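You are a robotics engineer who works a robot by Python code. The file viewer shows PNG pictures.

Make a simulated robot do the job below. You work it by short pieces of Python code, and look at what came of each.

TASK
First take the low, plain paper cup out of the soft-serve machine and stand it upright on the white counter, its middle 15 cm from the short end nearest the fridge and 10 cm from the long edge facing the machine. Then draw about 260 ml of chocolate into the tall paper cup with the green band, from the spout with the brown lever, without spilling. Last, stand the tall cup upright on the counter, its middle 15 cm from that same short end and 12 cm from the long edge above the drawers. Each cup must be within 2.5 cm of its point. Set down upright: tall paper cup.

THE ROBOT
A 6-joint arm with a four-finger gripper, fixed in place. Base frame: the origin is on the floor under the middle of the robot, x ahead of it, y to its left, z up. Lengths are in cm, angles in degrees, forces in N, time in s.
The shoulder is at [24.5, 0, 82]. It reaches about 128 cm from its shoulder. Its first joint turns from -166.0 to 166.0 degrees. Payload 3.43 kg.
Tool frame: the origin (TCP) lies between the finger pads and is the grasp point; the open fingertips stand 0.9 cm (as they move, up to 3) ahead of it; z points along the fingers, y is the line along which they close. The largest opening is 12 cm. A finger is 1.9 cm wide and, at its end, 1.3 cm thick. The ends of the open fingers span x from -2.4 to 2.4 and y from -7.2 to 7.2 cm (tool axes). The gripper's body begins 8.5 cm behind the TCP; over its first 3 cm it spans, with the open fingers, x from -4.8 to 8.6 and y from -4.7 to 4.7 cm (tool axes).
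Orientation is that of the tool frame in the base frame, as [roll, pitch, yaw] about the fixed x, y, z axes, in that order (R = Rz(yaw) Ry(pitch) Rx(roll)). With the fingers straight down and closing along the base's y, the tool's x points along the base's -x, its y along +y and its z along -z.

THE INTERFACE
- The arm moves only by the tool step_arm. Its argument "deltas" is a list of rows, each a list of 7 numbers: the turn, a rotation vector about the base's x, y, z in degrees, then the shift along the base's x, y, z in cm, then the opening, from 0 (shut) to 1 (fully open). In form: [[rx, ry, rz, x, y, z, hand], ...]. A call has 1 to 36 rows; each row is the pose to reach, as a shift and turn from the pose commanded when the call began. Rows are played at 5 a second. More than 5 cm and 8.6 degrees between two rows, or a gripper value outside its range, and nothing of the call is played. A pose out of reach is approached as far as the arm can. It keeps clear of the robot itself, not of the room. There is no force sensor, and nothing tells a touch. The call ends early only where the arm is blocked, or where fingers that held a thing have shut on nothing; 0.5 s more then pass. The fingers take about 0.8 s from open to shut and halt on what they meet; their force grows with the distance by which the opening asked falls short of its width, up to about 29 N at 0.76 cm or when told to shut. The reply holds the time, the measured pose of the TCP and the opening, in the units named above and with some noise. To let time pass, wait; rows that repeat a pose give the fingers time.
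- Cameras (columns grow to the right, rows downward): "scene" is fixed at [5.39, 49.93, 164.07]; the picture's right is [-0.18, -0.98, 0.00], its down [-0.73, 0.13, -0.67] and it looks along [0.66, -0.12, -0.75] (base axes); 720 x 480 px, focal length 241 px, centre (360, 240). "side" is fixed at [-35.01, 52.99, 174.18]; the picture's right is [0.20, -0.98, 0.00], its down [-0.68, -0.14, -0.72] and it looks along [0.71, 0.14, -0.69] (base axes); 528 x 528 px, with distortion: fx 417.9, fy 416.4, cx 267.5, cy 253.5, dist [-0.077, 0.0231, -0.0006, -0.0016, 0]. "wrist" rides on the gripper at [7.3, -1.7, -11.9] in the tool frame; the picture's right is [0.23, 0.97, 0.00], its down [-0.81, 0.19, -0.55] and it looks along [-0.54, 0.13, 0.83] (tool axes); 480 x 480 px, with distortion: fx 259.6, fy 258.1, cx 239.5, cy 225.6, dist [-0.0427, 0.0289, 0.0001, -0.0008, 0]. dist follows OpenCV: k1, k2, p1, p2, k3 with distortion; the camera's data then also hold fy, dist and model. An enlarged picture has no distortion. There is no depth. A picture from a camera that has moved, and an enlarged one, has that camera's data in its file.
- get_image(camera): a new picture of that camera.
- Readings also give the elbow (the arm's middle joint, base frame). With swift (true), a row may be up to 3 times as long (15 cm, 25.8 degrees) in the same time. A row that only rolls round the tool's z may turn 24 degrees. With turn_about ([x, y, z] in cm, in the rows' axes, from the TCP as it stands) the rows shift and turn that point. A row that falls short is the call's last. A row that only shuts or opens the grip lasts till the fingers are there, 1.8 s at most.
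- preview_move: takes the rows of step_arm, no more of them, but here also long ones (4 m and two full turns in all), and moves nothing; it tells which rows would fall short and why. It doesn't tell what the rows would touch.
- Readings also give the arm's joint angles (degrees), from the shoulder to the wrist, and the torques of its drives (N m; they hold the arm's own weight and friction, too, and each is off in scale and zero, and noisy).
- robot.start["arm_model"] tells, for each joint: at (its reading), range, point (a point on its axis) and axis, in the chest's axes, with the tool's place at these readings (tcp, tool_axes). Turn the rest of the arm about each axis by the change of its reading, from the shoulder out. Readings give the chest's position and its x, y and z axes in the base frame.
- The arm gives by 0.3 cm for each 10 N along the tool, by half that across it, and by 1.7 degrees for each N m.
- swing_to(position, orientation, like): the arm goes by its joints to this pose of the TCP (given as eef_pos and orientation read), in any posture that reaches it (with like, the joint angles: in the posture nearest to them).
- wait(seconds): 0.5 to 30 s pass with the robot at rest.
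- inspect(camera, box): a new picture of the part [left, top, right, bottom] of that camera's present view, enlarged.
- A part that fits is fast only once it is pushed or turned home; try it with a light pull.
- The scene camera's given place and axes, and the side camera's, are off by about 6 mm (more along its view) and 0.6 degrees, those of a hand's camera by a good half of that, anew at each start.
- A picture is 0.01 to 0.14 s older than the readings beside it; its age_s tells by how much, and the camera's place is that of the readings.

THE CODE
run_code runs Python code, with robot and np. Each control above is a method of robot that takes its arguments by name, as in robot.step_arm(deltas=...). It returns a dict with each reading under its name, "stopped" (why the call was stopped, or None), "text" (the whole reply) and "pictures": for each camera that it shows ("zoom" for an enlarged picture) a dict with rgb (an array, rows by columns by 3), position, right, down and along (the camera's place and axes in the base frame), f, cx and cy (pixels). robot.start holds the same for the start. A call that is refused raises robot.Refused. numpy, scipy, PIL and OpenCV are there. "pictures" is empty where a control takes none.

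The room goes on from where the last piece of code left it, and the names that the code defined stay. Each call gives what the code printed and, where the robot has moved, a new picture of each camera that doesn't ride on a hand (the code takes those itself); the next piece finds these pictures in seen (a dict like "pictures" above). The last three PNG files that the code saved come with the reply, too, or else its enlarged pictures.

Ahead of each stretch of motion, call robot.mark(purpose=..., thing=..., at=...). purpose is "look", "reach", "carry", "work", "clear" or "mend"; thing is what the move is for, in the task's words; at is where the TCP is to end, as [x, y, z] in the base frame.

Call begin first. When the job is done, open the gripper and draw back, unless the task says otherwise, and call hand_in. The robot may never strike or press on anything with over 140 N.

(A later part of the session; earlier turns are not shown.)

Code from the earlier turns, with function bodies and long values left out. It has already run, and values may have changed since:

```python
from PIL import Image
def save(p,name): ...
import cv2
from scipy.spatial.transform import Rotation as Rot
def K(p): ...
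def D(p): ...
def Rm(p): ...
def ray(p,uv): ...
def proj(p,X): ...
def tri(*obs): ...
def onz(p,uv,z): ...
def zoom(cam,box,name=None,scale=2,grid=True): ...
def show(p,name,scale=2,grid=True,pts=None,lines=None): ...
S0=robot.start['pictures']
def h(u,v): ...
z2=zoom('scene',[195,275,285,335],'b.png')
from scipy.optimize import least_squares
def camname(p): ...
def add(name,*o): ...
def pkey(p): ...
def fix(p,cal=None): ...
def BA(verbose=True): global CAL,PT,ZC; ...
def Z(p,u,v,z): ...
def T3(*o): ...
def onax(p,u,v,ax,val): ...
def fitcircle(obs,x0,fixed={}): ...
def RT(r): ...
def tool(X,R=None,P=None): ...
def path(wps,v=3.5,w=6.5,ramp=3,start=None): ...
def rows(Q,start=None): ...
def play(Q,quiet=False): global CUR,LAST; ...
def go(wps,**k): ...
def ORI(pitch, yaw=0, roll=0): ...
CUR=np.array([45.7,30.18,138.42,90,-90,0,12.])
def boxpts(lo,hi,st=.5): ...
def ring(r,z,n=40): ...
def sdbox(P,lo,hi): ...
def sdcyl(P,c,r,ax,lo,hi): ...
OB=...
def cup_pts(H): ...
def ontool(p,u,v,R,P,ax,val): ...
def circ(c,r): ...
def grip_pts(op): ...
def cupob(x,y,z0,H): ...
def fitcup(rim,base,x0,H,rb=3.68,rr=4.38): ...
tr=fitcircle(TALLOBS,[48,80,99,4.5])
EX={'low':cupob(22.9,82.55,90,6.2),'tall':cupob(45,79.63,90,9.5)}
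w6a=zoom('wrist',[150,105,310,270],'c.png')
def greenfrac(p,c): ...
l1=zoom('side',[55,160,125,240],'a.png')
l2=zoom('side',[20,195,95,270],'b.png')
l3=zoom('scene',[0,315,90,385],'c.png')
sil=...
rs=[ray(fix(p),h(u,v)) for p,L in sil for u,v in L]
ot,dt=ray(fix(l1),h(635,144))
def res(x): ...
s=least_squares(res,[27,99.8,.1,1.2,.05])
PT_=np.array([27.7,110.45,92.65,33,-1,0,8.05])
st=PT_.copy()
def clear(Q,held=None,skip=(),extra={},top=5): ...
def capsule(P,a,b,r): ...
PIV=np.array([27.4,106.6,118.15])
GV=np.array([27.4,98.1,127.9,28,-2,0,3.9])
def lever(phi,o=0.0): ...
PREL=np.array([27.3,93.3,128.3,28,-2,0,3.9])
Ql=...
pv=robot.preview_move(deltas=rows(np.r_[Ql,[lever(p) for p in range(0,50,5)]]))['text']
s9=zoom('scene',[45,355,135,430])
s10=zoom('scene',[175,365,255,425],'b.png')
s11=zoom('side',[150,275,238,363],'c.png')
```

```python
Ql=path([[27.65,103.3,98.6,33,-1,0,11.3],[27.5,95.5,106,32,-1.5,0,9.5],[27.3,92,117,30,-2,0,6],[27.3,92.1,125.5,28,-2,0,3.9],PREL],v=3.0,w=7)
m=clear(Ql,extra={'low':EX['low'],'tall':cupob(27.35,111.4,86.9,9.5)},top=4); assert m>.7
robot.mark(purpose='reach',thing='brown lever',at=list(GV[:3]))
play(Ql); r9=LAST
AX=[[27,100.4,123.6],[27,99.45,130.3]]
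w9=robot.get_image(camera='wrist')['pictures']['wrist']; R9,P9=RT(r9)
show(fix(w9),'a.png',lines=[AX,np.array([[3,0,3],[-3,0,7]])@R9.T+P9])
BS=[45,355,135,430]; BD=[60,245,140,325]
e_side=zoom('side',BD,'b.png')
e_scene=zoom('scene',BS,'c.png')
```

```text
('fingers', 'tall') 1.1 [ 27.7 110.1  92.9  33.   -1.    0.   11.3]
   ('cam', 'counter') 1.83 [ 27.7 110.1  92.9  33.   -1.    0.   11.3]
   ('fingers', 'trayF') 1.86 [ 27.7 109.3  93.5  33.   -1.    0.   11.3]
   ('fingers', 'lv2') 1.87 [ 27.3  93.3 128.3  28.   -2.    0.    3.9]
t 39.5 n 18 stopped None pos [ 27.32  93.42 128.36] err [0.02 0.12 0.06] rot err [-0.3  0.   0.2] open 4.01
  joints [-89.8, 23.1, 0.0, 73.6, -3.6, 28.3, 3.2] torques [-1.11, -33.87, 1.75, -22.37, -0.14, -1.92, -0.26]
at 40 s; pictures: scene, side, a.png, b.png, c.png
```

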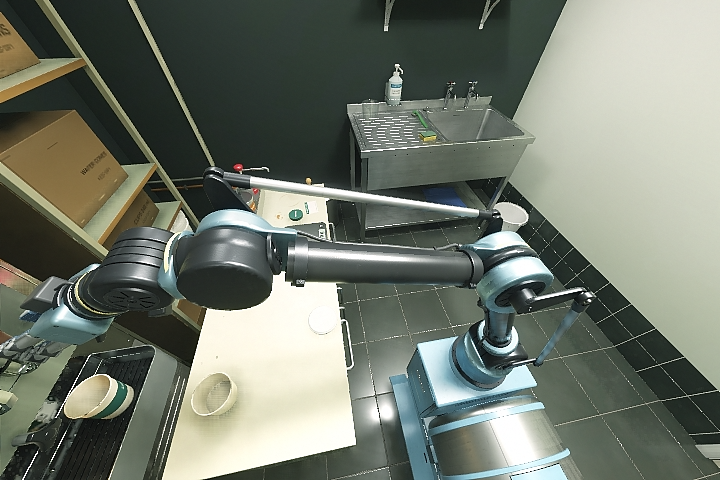

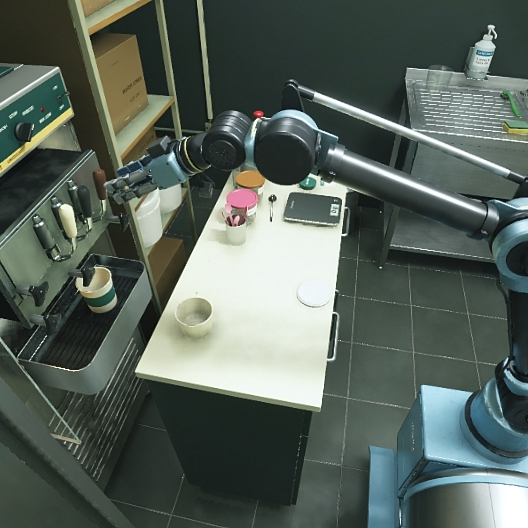

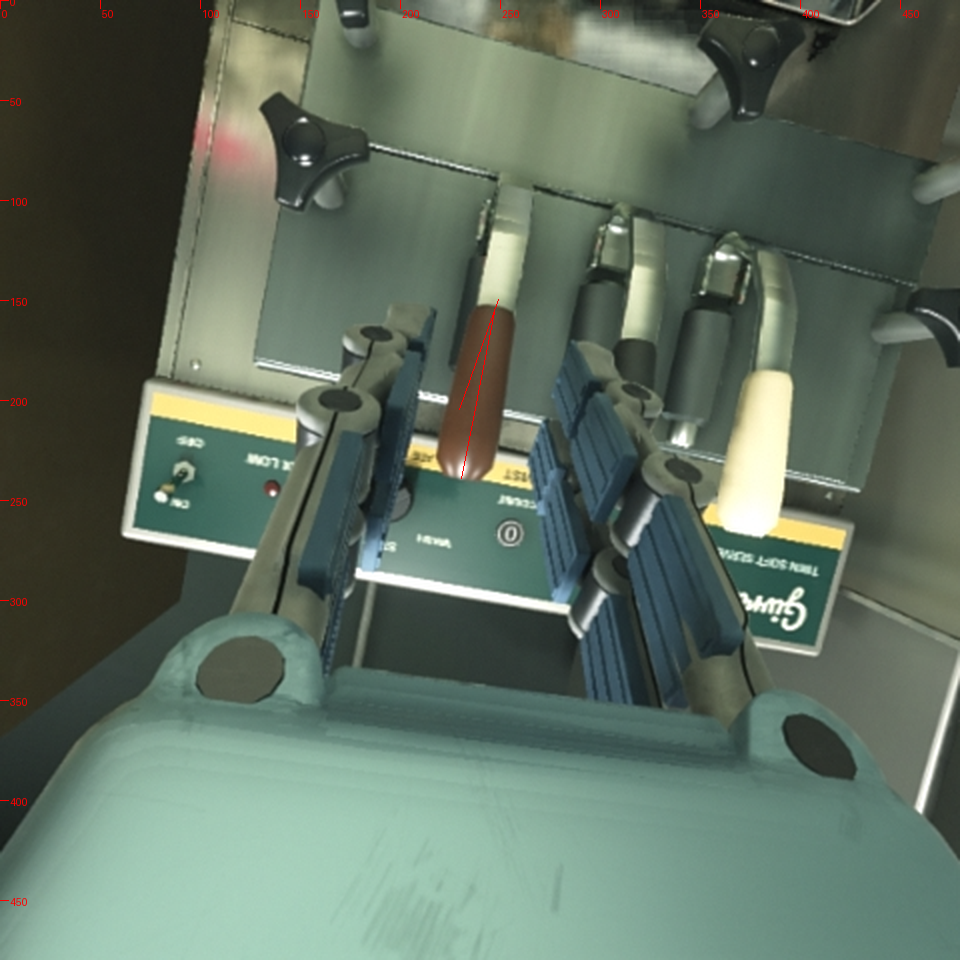

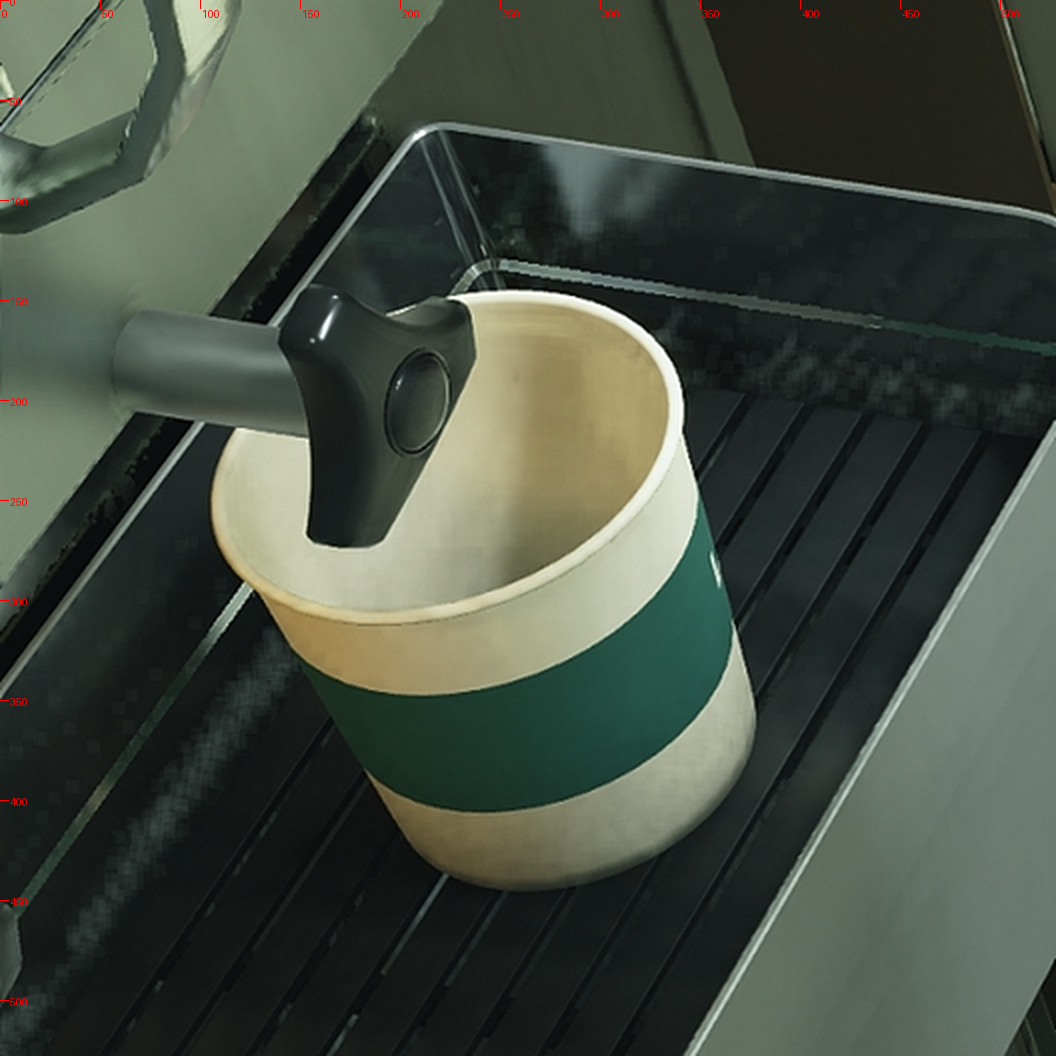

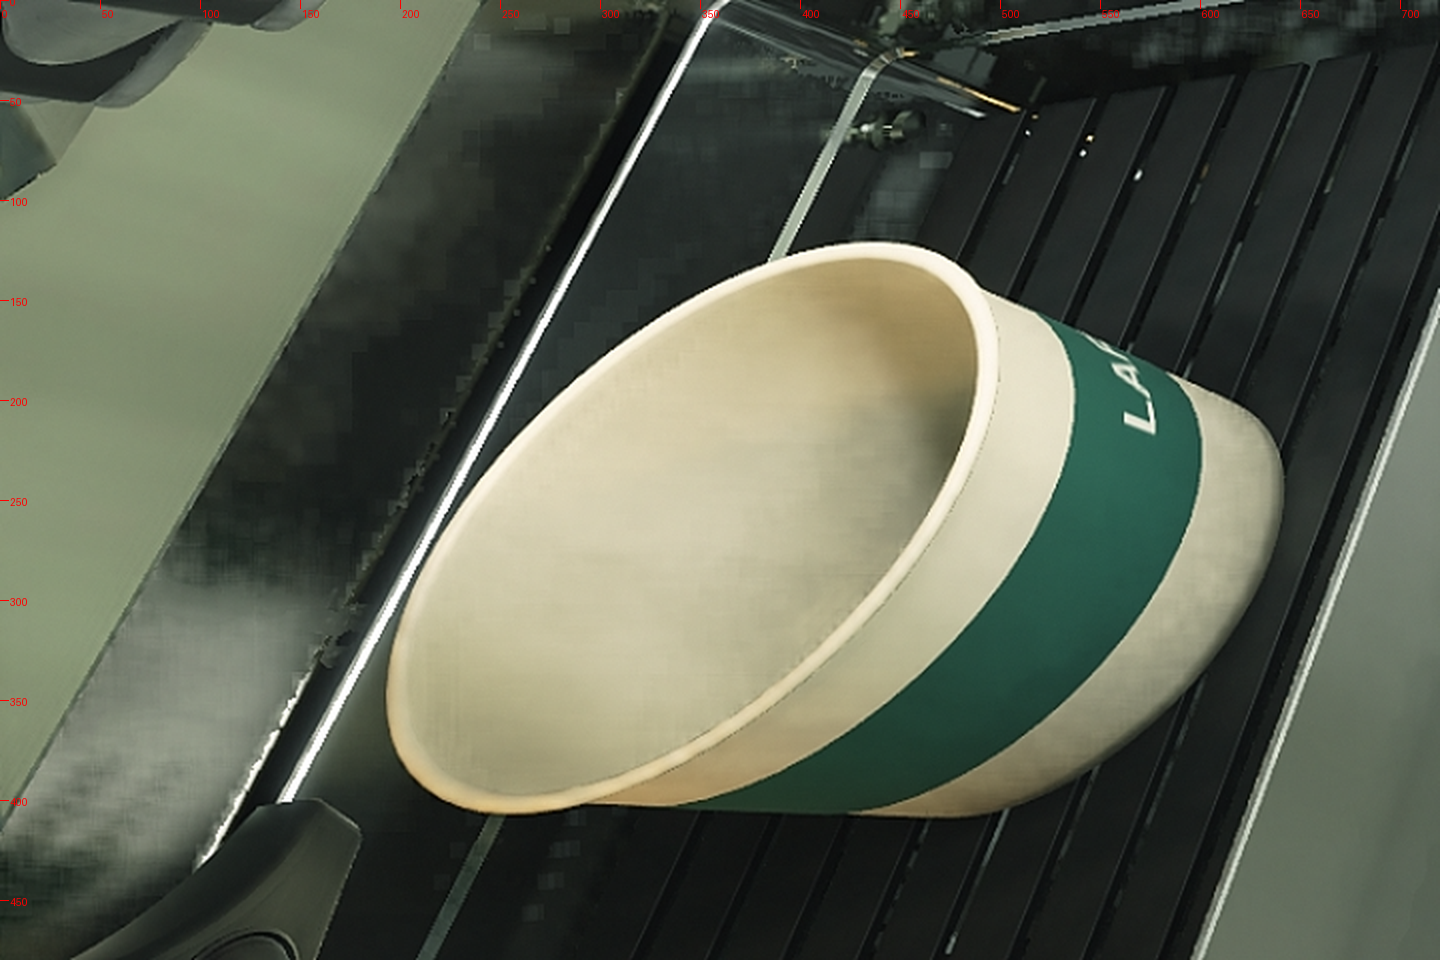

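```python
ob=[(e_side,[(217,515),(245,573),(310,608),(390,616),(480,602),(570,560),(640,495),(676,410),(650,340),(590,305),(520,297)]),
 (e_scene,[(394,710),(425,590),(510,460),(620,355),(740,281),(860,248),(940,267),(987,370),(960,490),(880,605),(760,715),(630,785),(510,805),(425,778)])]
TC,e=fitcircle(ob,[27,111,96,4.4]); print(TC,e)
print('base',fitcircle([(e_side,[(450,874),(530,891),(620,876),(700,830),(750,755)]),(e_scene,[(1265,430),(1284,500),(1255,605),(1170,712),(1060,788),(970,815)])],[27,111,87,3.7],{0:TC[0],1:TC[1]}))
print('inner lip',fitcircle([(e_scene,[(407,700),(440,590),(520,465),(630,360),(745,288),(860,258),(935,276),(977,370),(950,488),(872,600),(755,708),(628,776),(515,795),(435,770)])],[27,111,96,4.3],{2:TC[2]}))
LC,e=fitcircle([(s10,[(350,590),(375,700),(450,775),(550,799),(660,778),(790,700),(900,570),(968,430),(984,320),(385,430)]),(s11,[(311,460),(335,535),(410,590),(510,605),(620,582),(710,510),(750,410),(725,335),(450,282),(350,355)])],[22,82,96,4.4]); print('low',LC,e)
print('low floor',fitcircle([(s10,[(660,400),(610,490),(586,600),(598,700),(650,762)]),(s11,[(402,560),(440,508),(510,472),(590,459),(660,470),(705,492)])],[22,82,90.7,3.5],{0:LC[0],1:LC[1]}))
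for r_ in (3.45,3.55,3.62): print('tall floor',fitcircle([(z2,[(632,632),(660,580),(710,530),(770,493),(820,478),(852,474)])],[48,80,91,3.5],{0:tr[0][0],1:tr[0][1],3:r_}))
# outer wall radius against height from the hand camera's side view
for u,v in [(320,150),(290,250),(190,620),(160,730),(822,260),(808,390),(766,720),(750,850)]:
    o_,d=ray(fix(w6a),h(u,v)); c=np.r_[tr[0][:2],90]; n=np.cross([0,0,1],d); s=np.linalg.solve(np.c_[[0,0,1],-d,n],o_-c)[0]; print(round(s,2),round((o_-c)@n/np.linalg.norm(n),2),end=' | ')
```

```text
[ 27.26 111.15  96.21   4.39] 0.054
base (array([ 27.26, 111.15,  86.69,   3.58]), np.float64(0.026))
inner lip (array([ 27.24, 111.09,  96.21,   4.22]), np.float64(0.052))
low [22.9  82.58 96.03  4.37] 0.027
low floor (array([22.9 , 82.58, 90.42,  3.68]), np.float64(0.064))
tall floor (array([44.88, 79.63, 90.73,  3.45]), np.float64(0.018))
tall floor (array([44.88, 79.63, 90.57,  3.55]), np.float64(0.02))
tall floor (array([44.88, 79.63, 90.46,  3.62]), np.float64(0.024))
0.3 -3.58 | 1.78 -3.72 | 7.17 -4.1 | 8.75 -4.22 | 0.4 3.82 | 2.27 3.98 | 7.01 4.27 | 8.86 4.4 |
at 40 s; pictures: none, as the robot has not moved
```

```python
import time
ZB=96.21-9.3
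def rin(z): return 3.56+.072*z
def vol(z): 
    z=np.maximum(z,.5); return np.pi*(z-.5)*(rin(.5)**2+rin(.5)*rin(z)+rin(z)**2)/3
CS=fitcircle(ob[1:],[27,111,96,4.4],{2:96.21})[0]; CD=fitcircle(ob[:1],[27,111,96,4.4],{2:96.21})[0]; print(CS,CD)
class Gauge:
    def __init__(s,p,c):
        s.p=fix(p); s.c=c; o=s.p['position']; s.az0=np.arctan2(c[1]-o[1],c[0]-o[0]); s.az=np.arange(-60,61,5); s.z=np.arange(8.85,.5,-.04)
        A,Zz=np.meshgrid(s.az0+np.radians(s.az),s.z,indexing='ij'); P=np.stack([c[0]+rin(Zz)*np.cos(A),c[1]+rin(Zz)*np.sin(A),ZB+Zz],-1)
        t=(96.35-P[...,2])/(o[2]-P[...,2]); X=P+(o-P)*t[...,None]; near=((X[...,:2]-c[:2])@[np.cos(s.az0),np.sin(s.az0)])<0
        s.vis=~(near&(np.hypot(X[...,0]-c[0],X[...,1]-c[1])>4.1))
        s.uv=proj(s.p,P.reshape(-1,3)).reshape(*P.shape[:2],2).astype(np.float32); s.ref=s.samp(p)
        an=s.az0+np.radians(np.r_[-80:-30:3,30:80:3]); s.ruv=proj(s.p,np.c_[c[0]+4.37*np.cos(an),c[1]+4.37*np.sin(an),np.full(len(an),96.21)]).round().astype(int); s.rref=s.rim(p)
    def rim(s,p): return np.median(p['rgb'][s.ruv[:,1],s.ruv[:,0]].astype(float),0)
    def samp(s,p): return cv2.remap(cv2.GaussianBlur(p['rgb'],(0,0),1).astype(np.float32),s.uv[...,0],s.uv[...,1],cv2.INTER_LINEAR)+1
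    def __call__(s,p):
        I=s.samp(p)*(s.rref/s.rim(p)); b=((I[...,0]/I[...,1]>1.33)|(I[...,1]/s.ref[...,1]<.55))&s.vis
        lv=np.full(len(s.az),np.nan)
        for i in range(len(s.az)):
            n=s.vis[i].sum(); k=b[i,:n].sum()
            if k>=3: lv[i]=s.z[n-k]
        sides=lv[(np.abs(s.az)>=25)&(np.abs(s.az)<=50)]
        L=np.nanmedian(sides) if np.isfinite(sides).sum()>=4 else np.nan
        return dict(level=L,V=float(vol(L)),stream=int((b[:,2:12].mean(1)>.6).sum()),frac=float(b.sum()/s.vis.sum()),lv=lv)
GV[0]=PIV[0]=27.25
robot.mark(purpose='reach',thing='brown lever',at=list(GV[:3]))
Q=path([[27.2,95.5,128.1,28,-2,0,3.9],GV],v=1.4,ramp=2)
r=play(Q)
w10=robot.get_image(camera='wrist')['pictures']['wrist']
r10=play([lever(0,1.2)])
w11=robot.get_image(camera='wrist')['pictures']['wrist']; show(fix(w11),'a.png',lines=[AX])
lv0=zoom('side',[55,140,165,250],'b.png')
e_scene=zoom('scene',BS,'c.png',scale=1); G=Gauge(e_scene,CS)
t0=time.time(); rr=robot.inspect(camera='scene',box=BS); t1=time.time(); print(G(rr['pictures']['zoom']),t1-t0,time.time()-t1,{k:v for k,v in rr.items() if k!='pictures'})
print([round(G.z[G.vis[i].sum()-1],1) for i in range(len(G.az))],vol(np.array([3,4,5,6,6.22,9.4])))
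```

```text
[ 27.25 111.11  96.21   4.41] [ 27.27 111.2   96.21   4.38]
t 41.0 n 6 stopped None pos [ 27.22  98.16 127.95] err [-0.03  0.06  0.05] rot err [-0.3  0.   0.2] open 4.01
  joints [-89.9, 30.2, 0.0, 70.5, -3.8, 28.3, 3.4] torques [-0.82, -38.14, 1.93, -22.2, -0.01, -1.93, -0.32]
t 41.8 n 1 stopped None pos [ 27.24  98.11 127.9 ] err [-0.01  0.01  0.  ] rot err [-0.2  0.1  0.3] open 2.37
  joints [-89.8, 30.2, 0.0, 70.6, -3.5, 28.3, 3.2] torques [-4.09, -37.62, 1.98, -21.83, 0.43, -1.94, -0.41]
{'level': nan, 'V': nan, 'stream': 0, 'frac': 0.0, 'lv': array([nan, nan, nan, nan, nan, nan, nan, nan, nan, nan, nan, nan, nan, nan, nan, nan, nan, nan, nan, nan, nan, nan, nan, nan, nan])} 0.4172530174255371 0.0036749839782714844 {'stopped': None, 'text': '6.40 times; it has an f, cx and cy of its own', '6.40 times; it has an f, cx and cy of its own': ''}
[np.float64(4.5), np.float64(3.9), np.float64(3.4), np.float64(2.9), np.float64(2.5), np.float64(2.1), np.float64(1.8), np.float64(1.5), np.float64(1.3), np.float64(1.1), np.float64(1.0), np.float64(0.9), np.float64(0.9), np.float64(0.9), np.float64(1.0), np.float64(1.1), np.float64(1.3), np.float64(1.5), np.float64(1.8), np.float64(2.1), np.float64(2.5), np.float64(2.9), np.float64(3.4), np.float64(3.9), np.float64(4.5)] [106.7300812  152.38300193 199.77671684 248.94379798 260.00177624 429.81520302]
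at 42 s; pictures: scene, side, a.png, b.png, c.png
```

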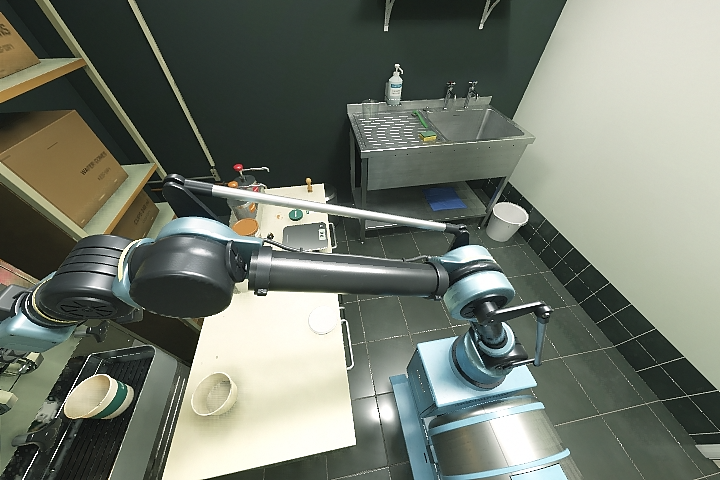

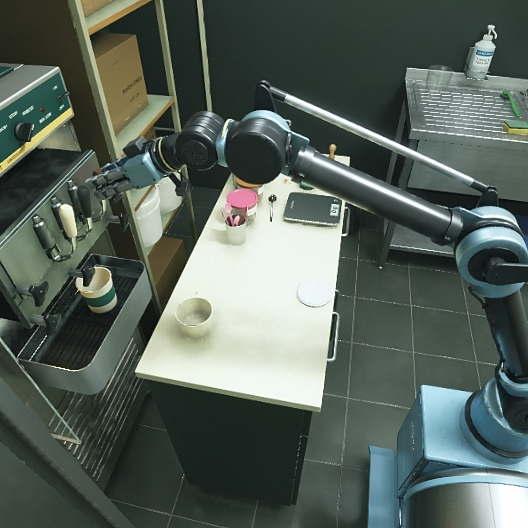

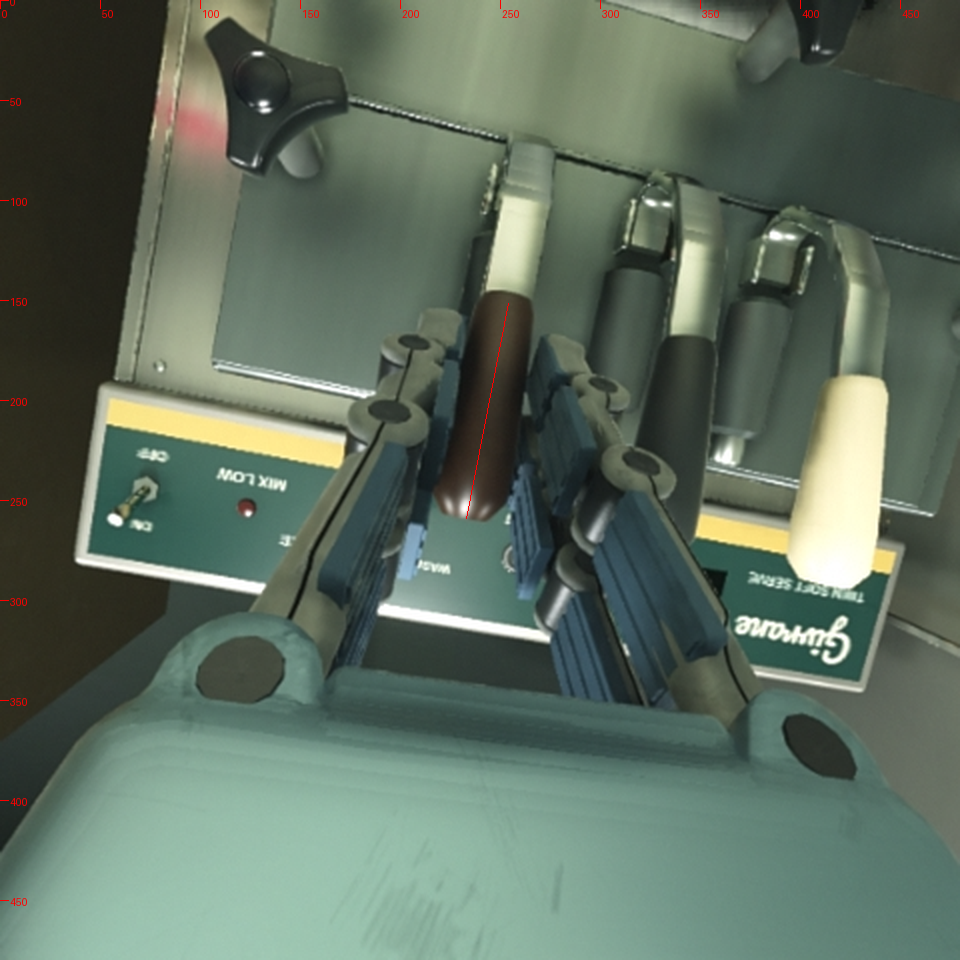

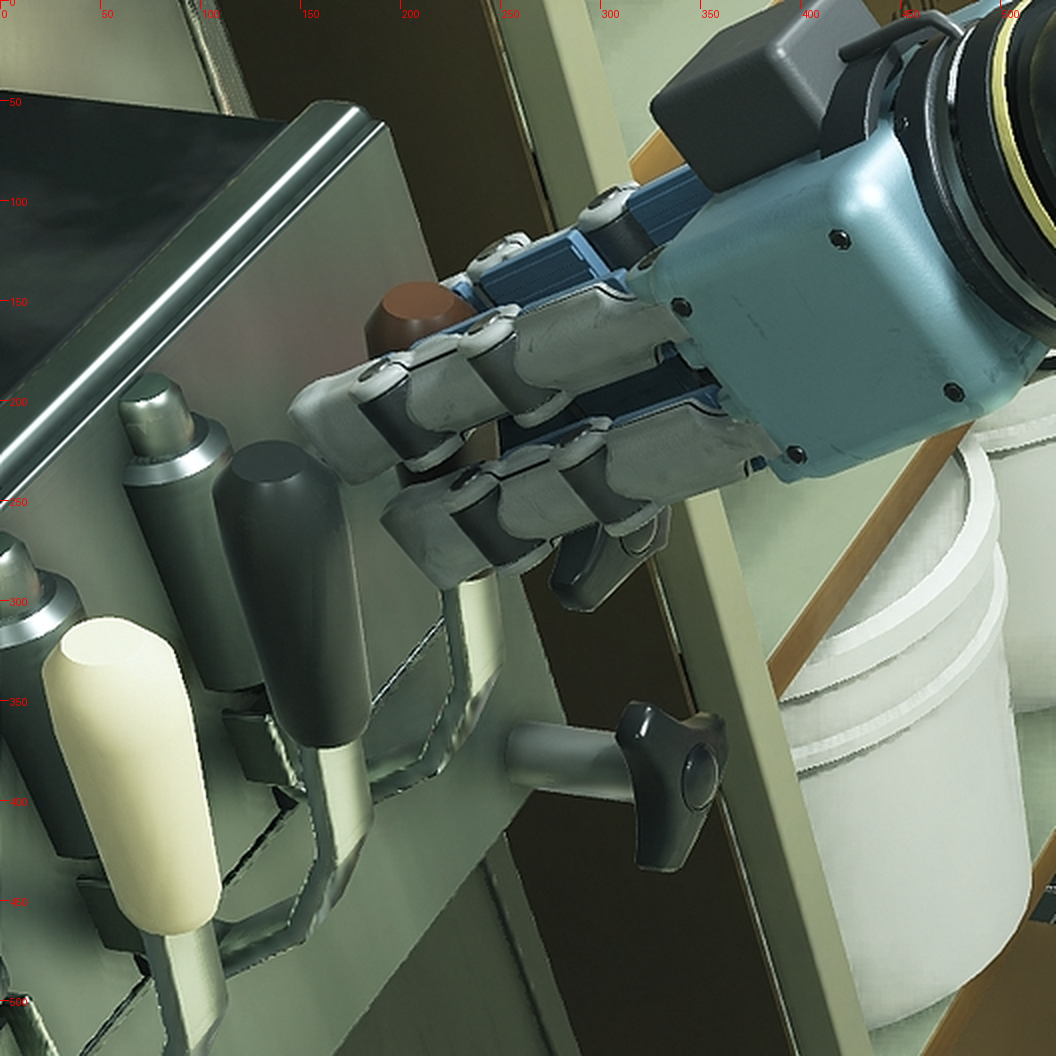

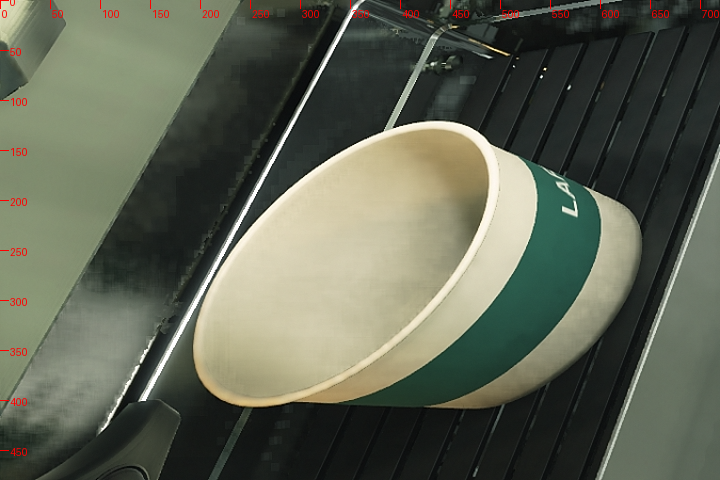

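```python
PHI=0.; FR=[]
def setlever(phi,step=4):
    global PHI
    n=max(1,int(np.ceil(abs(phi-PHI)/step))); Q=[lever(p,1.2) for p in np.linspace(PHI,phi,n+1)[1:]]; PHI=phi
    return play(Q,quiet=True)
def look(r):
    p=robot.inspect(camera='scene',box=BS)['pictures']['zoom']; g=G(p); FR.append((r['t'],PHI,p,g))
    print('t',r['t'],'phi',PHI,'stream',g['stream'],'frac %.2f level %.2f V %.0f'%(g['frac'],g['level'],g['V']),'err',(np.array(r['eef_pos'])-CUR[:3]).round(2),r['opening'],r['joint torques']); return g
def sheet(fr,name,cols=3):
    ims=[f[2]['rgb'][60:430,120:560] for f in fr]
    while len(ims)%cols: ims.append(np.zeros_like(ims[0]))
    Image.fromarray(np.vstack([np.hstack(ims[i:i+cols]) for i in range(0,len(ims),cols)])).save(name)
robot.mark(purpose='work',thing='brown lever',at=list(lever(15)[:3]))
try:
    flow=False
    for phi in (8,12,16,20):
        r=setlever(phi); g=look(r)
        if g['stream'] or g['frac']>.02: flow=True; break
        if np.linalg.norm(np.array(r['eef_pos'])-CUR[:3])>.9: break
    if flow:
        for i in range(2):
            g=look(robot.wait(seconds=.5))
            if np.isfinite(g['level']) or g['frac']>.5:
                r=setlever(0,6); look(r); look(robot.wait(seconds=1)); break
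except Exception as ex:
    print('error',repr(ex)); setlever(0,6)
sheet(FR[-6:],'a.png')
if not flow or PHI==0: lv1=zoom('side',[55,140,165,250],'b.png')
```

```text
t 42.6 phi 8 stream 0 frac 0.01 level nan V nan err [-0.01  0.1   0.21] 2.37 [-3.5, -36.96, 1.63, -23.92, 0.12, -1.74, -0.49]
t 44.3 phi 12 stream 1 frac 0.05 level nan V nan err [0.01 0.15 0.12] 2.37 [-2.52, -34.99, 1.64, -23.23, -0.11, -1.42, -0.56]
t 45.6 phi 12 stream 1 frac 0.06 level nan V nan err [0.01 0.16 0.12] 2.37 [-2.67, -35.36, 1.78, -22.72, -0.04, -1.42, -0.53]
t 46.9 phi 12 stream 1 frac 0.11 level nan V nan err [0.01 0.15 0.12] 2.37 [-2.61, -35.36, 1.72, -22.84, -0.21, -1.43, -0.46]
at 48 s; pictures: scene, side, a.png
```

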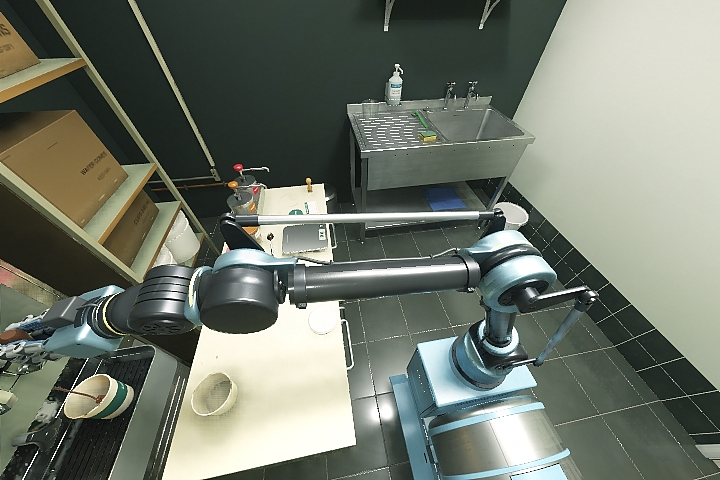

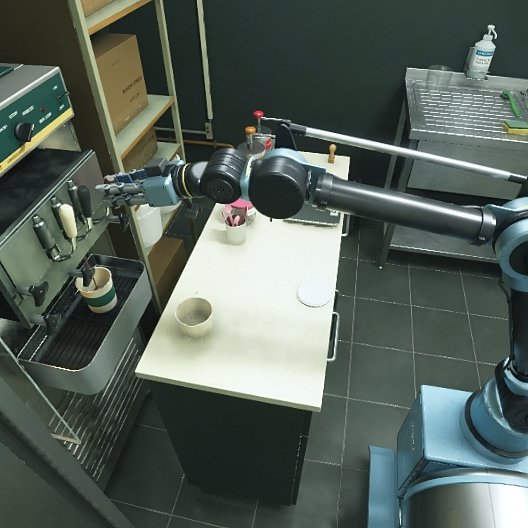

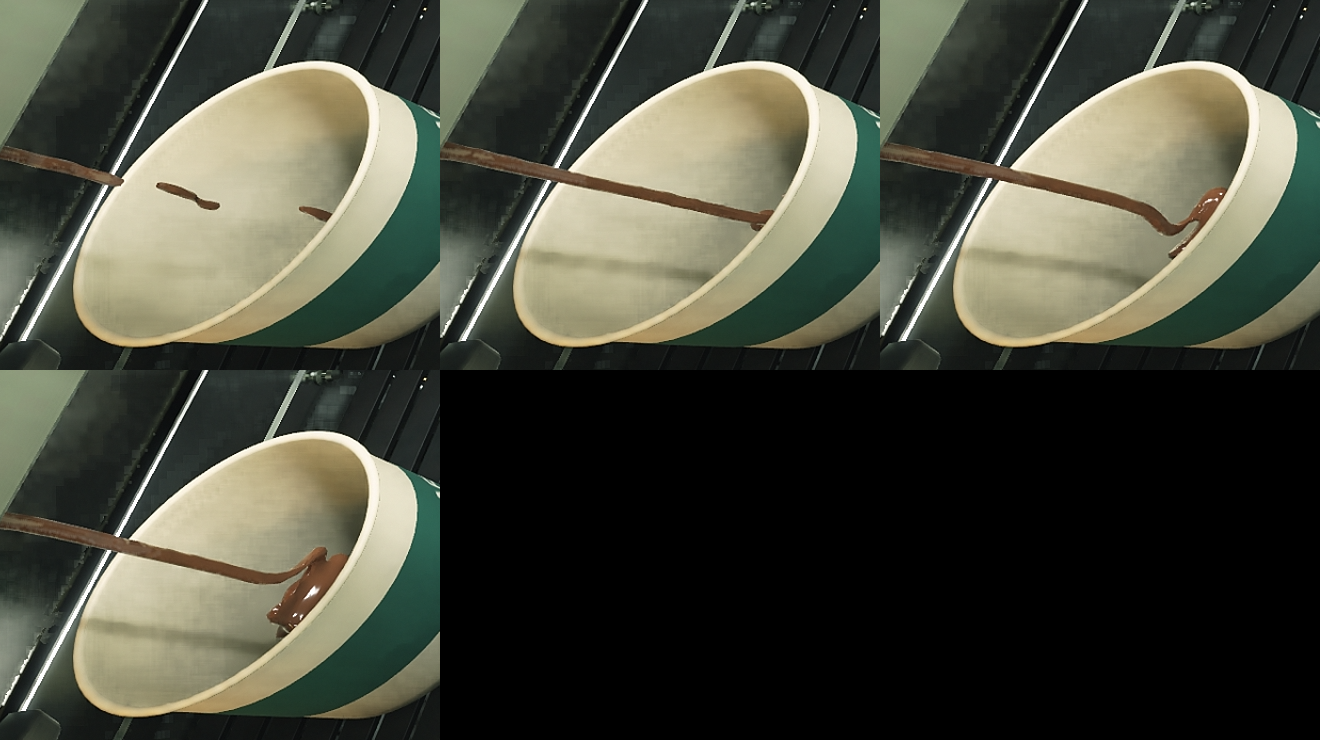

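```python
try:
    for i in range(6):
        g=look(robot.wait(seconds=.7))
        if g['level']>4.6 or g['frac']>.55:
            r=setlever(0,6); look(r); look(robot.wait(seconds=1)); break
except Exception as ex:
    print('error',repr(ex)); setlever(0,6)
sheet(FR[-6:],'a.png'); print(FR[-1][3]['lv'].round(1))
```

```text
t 51.9 phi 12 stream 1 frac 0.16 level 3.09 V 111 err [0.01 0.15 0.12] 2.37 [-2.34, -35.33, 1.73, -22.76, -0.34, -1.52, -0.37]
t 53.5 phi 12 stream 1 frac 0.18 level 3.33 V 122 err [0.01 0.15 0.12] 2.37 [-2.62, -35.43, 1.91, -22.89, -0.13, -1.43, -0.5]
t 55.0 phi 12 stream 1 frac 0.25 level 3.69 V 138 err [0.01 0.15 0.12] 2.37 [-2.55, -35.34, 1.84, -22.69, -0.22, -1.51, -0.38]
t 56.5 phi 12 stream 1 frac 0.17 level 3.01 V 107 err [0.01 0.15 0.12] 2.37 [-2.43, -35.67, 1.73, -22.86, -0.31, -1.54, -0.31]
t 58.0 phi 12 stream 1 frac 0.21 level 3.43 V 126 err [0.01 0.15 0.12] 2.37 [-2.65, -35.31, 1.77, -22.82, 0.07, -1.46, -0.62]
t 59.6 phi 12 stream 1 frac 0.23 level 3.29 V 120 err [0.01 0.15 0.12] 2.37 [-2.47, -35.19, 1.72, -22.79, -0.01, -1.46, -0.56]
[nan nan 3.7 3.8 3.3 2.3 2.5 2.8 2.5 2.6 4.3 4.1 8.1 4.4 3.9 2.9 3.1 3.1 3.3 5.3 3.5 3.4 nan nan nan]
at 60 s; pictures: scene, side, a.png
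```

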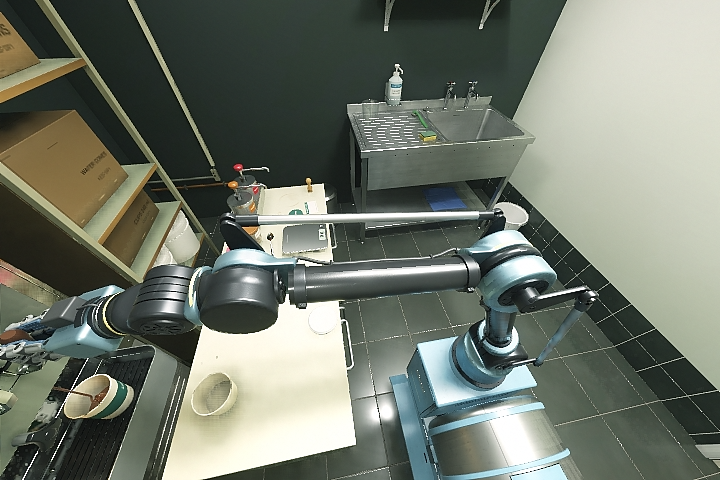

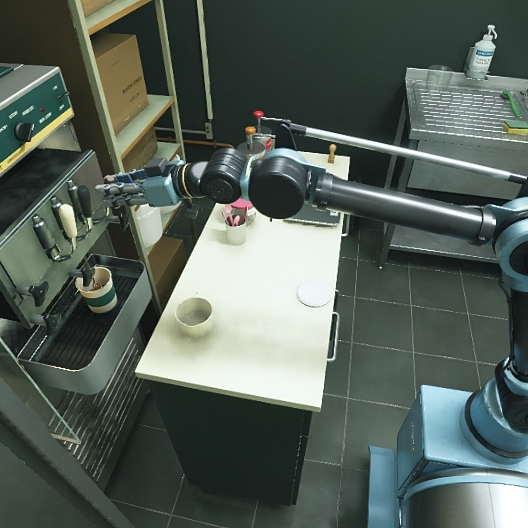

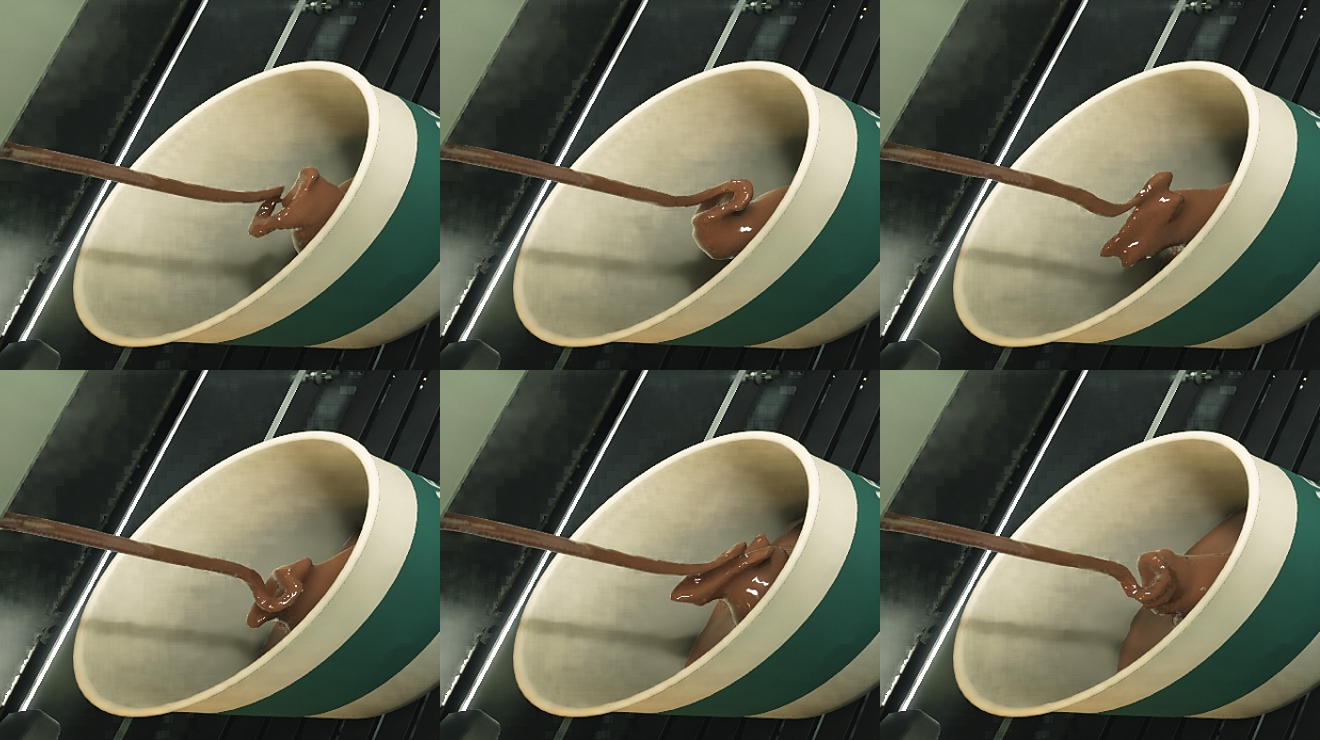

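```python
def gcall(s,p):
    I=s.samp(p)*(s.rref/s.rim(p)); b=(I[...,0]/I[...,1]>1.27)&(I[...,0]/I[...,1]>s.ref[...,0]/s.ref[...,1]+.15)&s.vis
    lv=np.full(len(s.az),np.nan)
    for i in range(len(s.az)):
        k=np.where(np.convolve(b[i],np.ones(4),'valid')==4)[0]
        if len(k): lv[i]=s.z[k[0]]
    m=[np.nanpercentile(lv[(sg*s.az>=20)&(sg*s.az<=55)],30) for sg in (1,-1)]
    L=np.nanmean(m)
    return dict(level=L,V=float(vol(L)),stream=int((b[:,2:12].mean(1)>.6).sum()),frac=float(b.sum()/s.vis.sum()),lv=lv)
Gauge.__call__=gcall
import warnings; warnings.filterwarnings('ignore')
try:
    for i in range(9):
        g=look(robot.wait(seconds=.7))
        if g['level']>4.5 or g['frac']>.6: break
    if g['level']>5.0 or g['frac']>.66:
        r=setlever(0,6); look(r); look(robot.wait(seconds=1))
except Exception as ex:
    print('error',repr(ex)); setlever(0,6)
sheet(FR[-6:],'a.png'); print(FR[-1][3]['lv'].round(1))
```

```text
t 64.5 phi 12 stream 1 frac 0.32 level 4.27 V 165 err [0.01 0.15 0.12] 2.37 [-2.36, -35.35, 1.69, -22.82, -0.01, -1.46, -0.48]
t 66.0 phi 12 stream 1 frac 0.39 level 4.65 V 183 err [0.01 0.15 0.12] 2.37 [-2.58, -35.26, 1.73, -22.82, 0.05, -1.43, -0.61]
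[4.8 4.7 4.7 4.7 4.7 4.7 4.7 4.6 4.6 4.6 4.6 4.7 8.8 7.1 6.1 5.4 4.6 4.6 4.7 4.7 4.7 4.7 4.7 4.7 4.7]
at 67 s; pictures: scene, side, a.png
```

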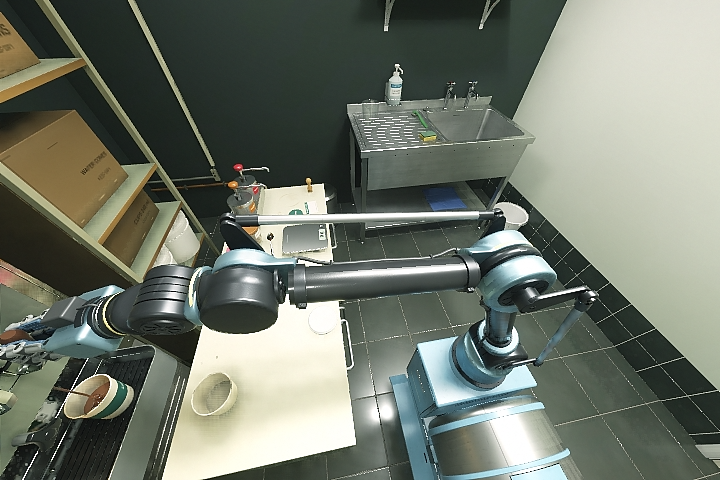

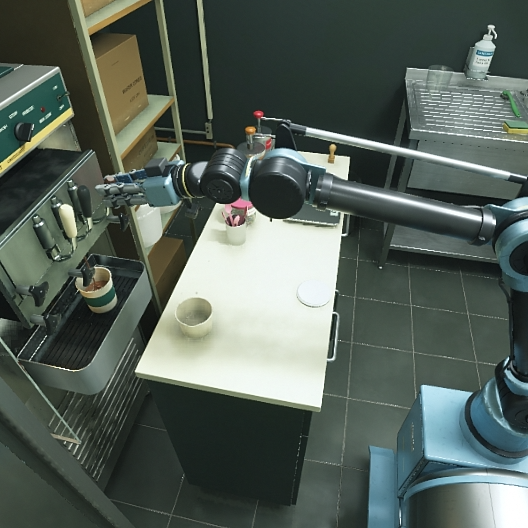

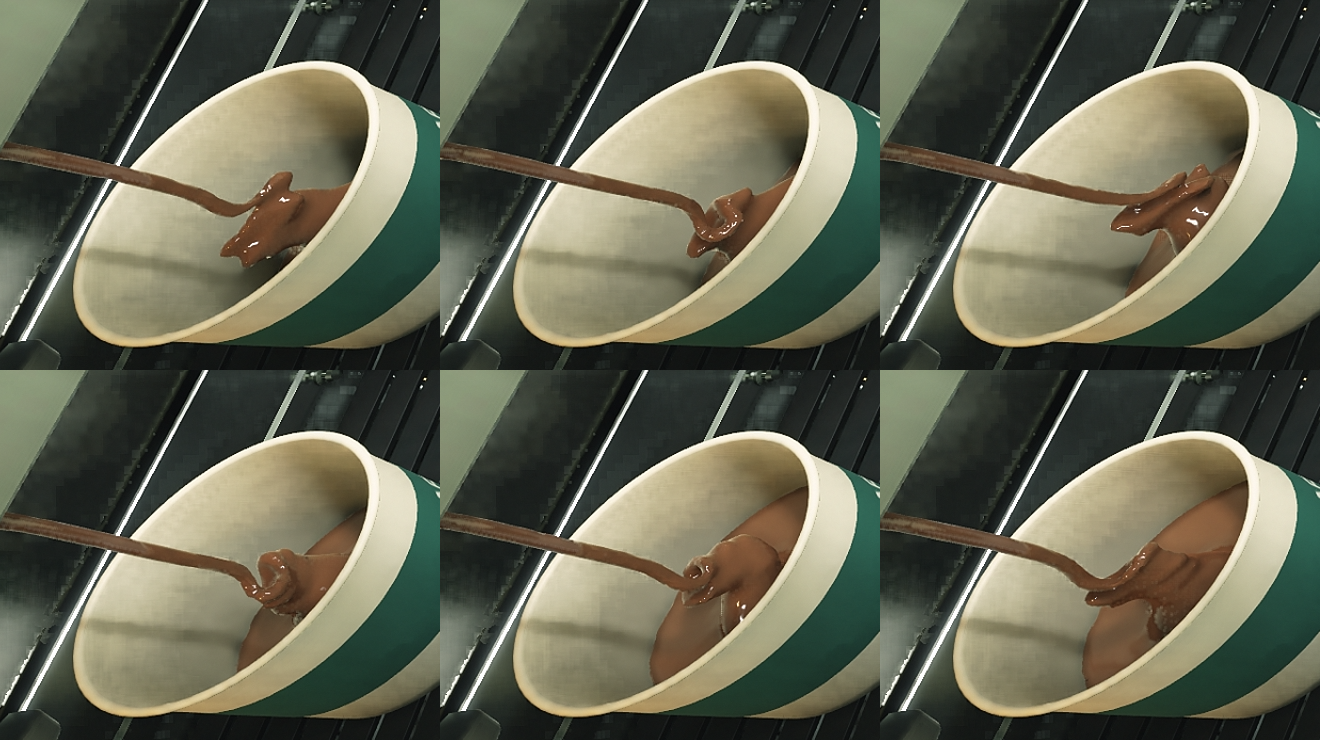

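```python
robot.mark(purpose='work',thing='brown lever',at=list(lever(0)[:3]))
r=play([lever(3.6,1.2),lever(0,1.2)],quiet=True); PHI=0
look(r)
for i in range(5): look(robot.wait(seconds=1))
sheet(FR[-6:],'a.png'); print(FR[-1][3]['lv'].round(1))
print([(f[0],round(G(f[2])['level'],2)) for f in FR])
lv1=zoom('side',[55,140,165,250],'b.png')
```

```text
t 68.3 phi 0 stream 0 frac 0.43 level 5.13 V 206 err [-0.01 -0.02 -0.08] 2.37 [-3.83, -37.73, 1.73, -24.27, 0.26, -2.88, -0.3]
t 70.0 phi 0 stream 0 frac 0.43 level 5.13 V 206 err [-0.01 -0.02 -0.08] 2.37 [-4.09, -38.13, 1.81, -24.36, 0.22, -3.03, -0.18]
t 71.0 phi 0 stream 0 frac 0.43 level 5.13 V 206 err [-0.01 -0.02 -0.08] 2.37 [-4.01, -37.8, 1.73, -24.58, 0.39, -2.97, -0.35]
t 72.0 phi 0 stream 0 frac 0.43 level 5.13 V 206 err [-0.01 -0.02 -0.08] 2.37 [-3.86, -38.14, 1.75, -24.33, 0.39, -3.09, -0.31]
t 73.0 phi 0 stream 0 frac 0.43 level 5.12 V 205 err [-0.01 -0.02 -0.08] 2.37 [-3.8, -38.21, 1.86, -24.48, 0.39, -3.03, -0.3]
t 74.0 phi 0 stream 0 frac 0.43 level 5.13 V 206 err [-0.01 -0.02 -0.08] 2.37 [-4.1, -38.13, 1.66, -24.41, 0.16, -3.14, -0.29]
[5.3 5.2 5.2 5.2 5.2 5.1 5.1 5.1 5.1 5.1 5.1 5.1 5.1 5.1 5.1 5.1 5.1 5.1 5.1 5.2 5.2 5.2 5.2 5.2 5.1]
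[(42.6, np.float64(nan)), (44.3, np.float64(nan)), (45.6, np.float64(1.41)), (46.9, np.float64(2.37)), (51.9, np.float64(3.49)), (53.5, np.float64(2.53)), (55.0, np.float64(4.3)), (56.5, np.float64(2.39)), (58.0, np.float64(2.66)), (59.6, np.float64(2.96)), (64.5, np.float64(4.27)), (66.0, np.float64(4.65)), (68.3, np.float64(5.13)), (70.0, np.float64(5.13)), (71.0, np.float64(5.13)), (72.0, np.float64(5.13)), (73.0, np.float64(5.12)), (74.0, np.float64(5.13))]
at 74 s; pictures: scene, side, a.png, b.png
```

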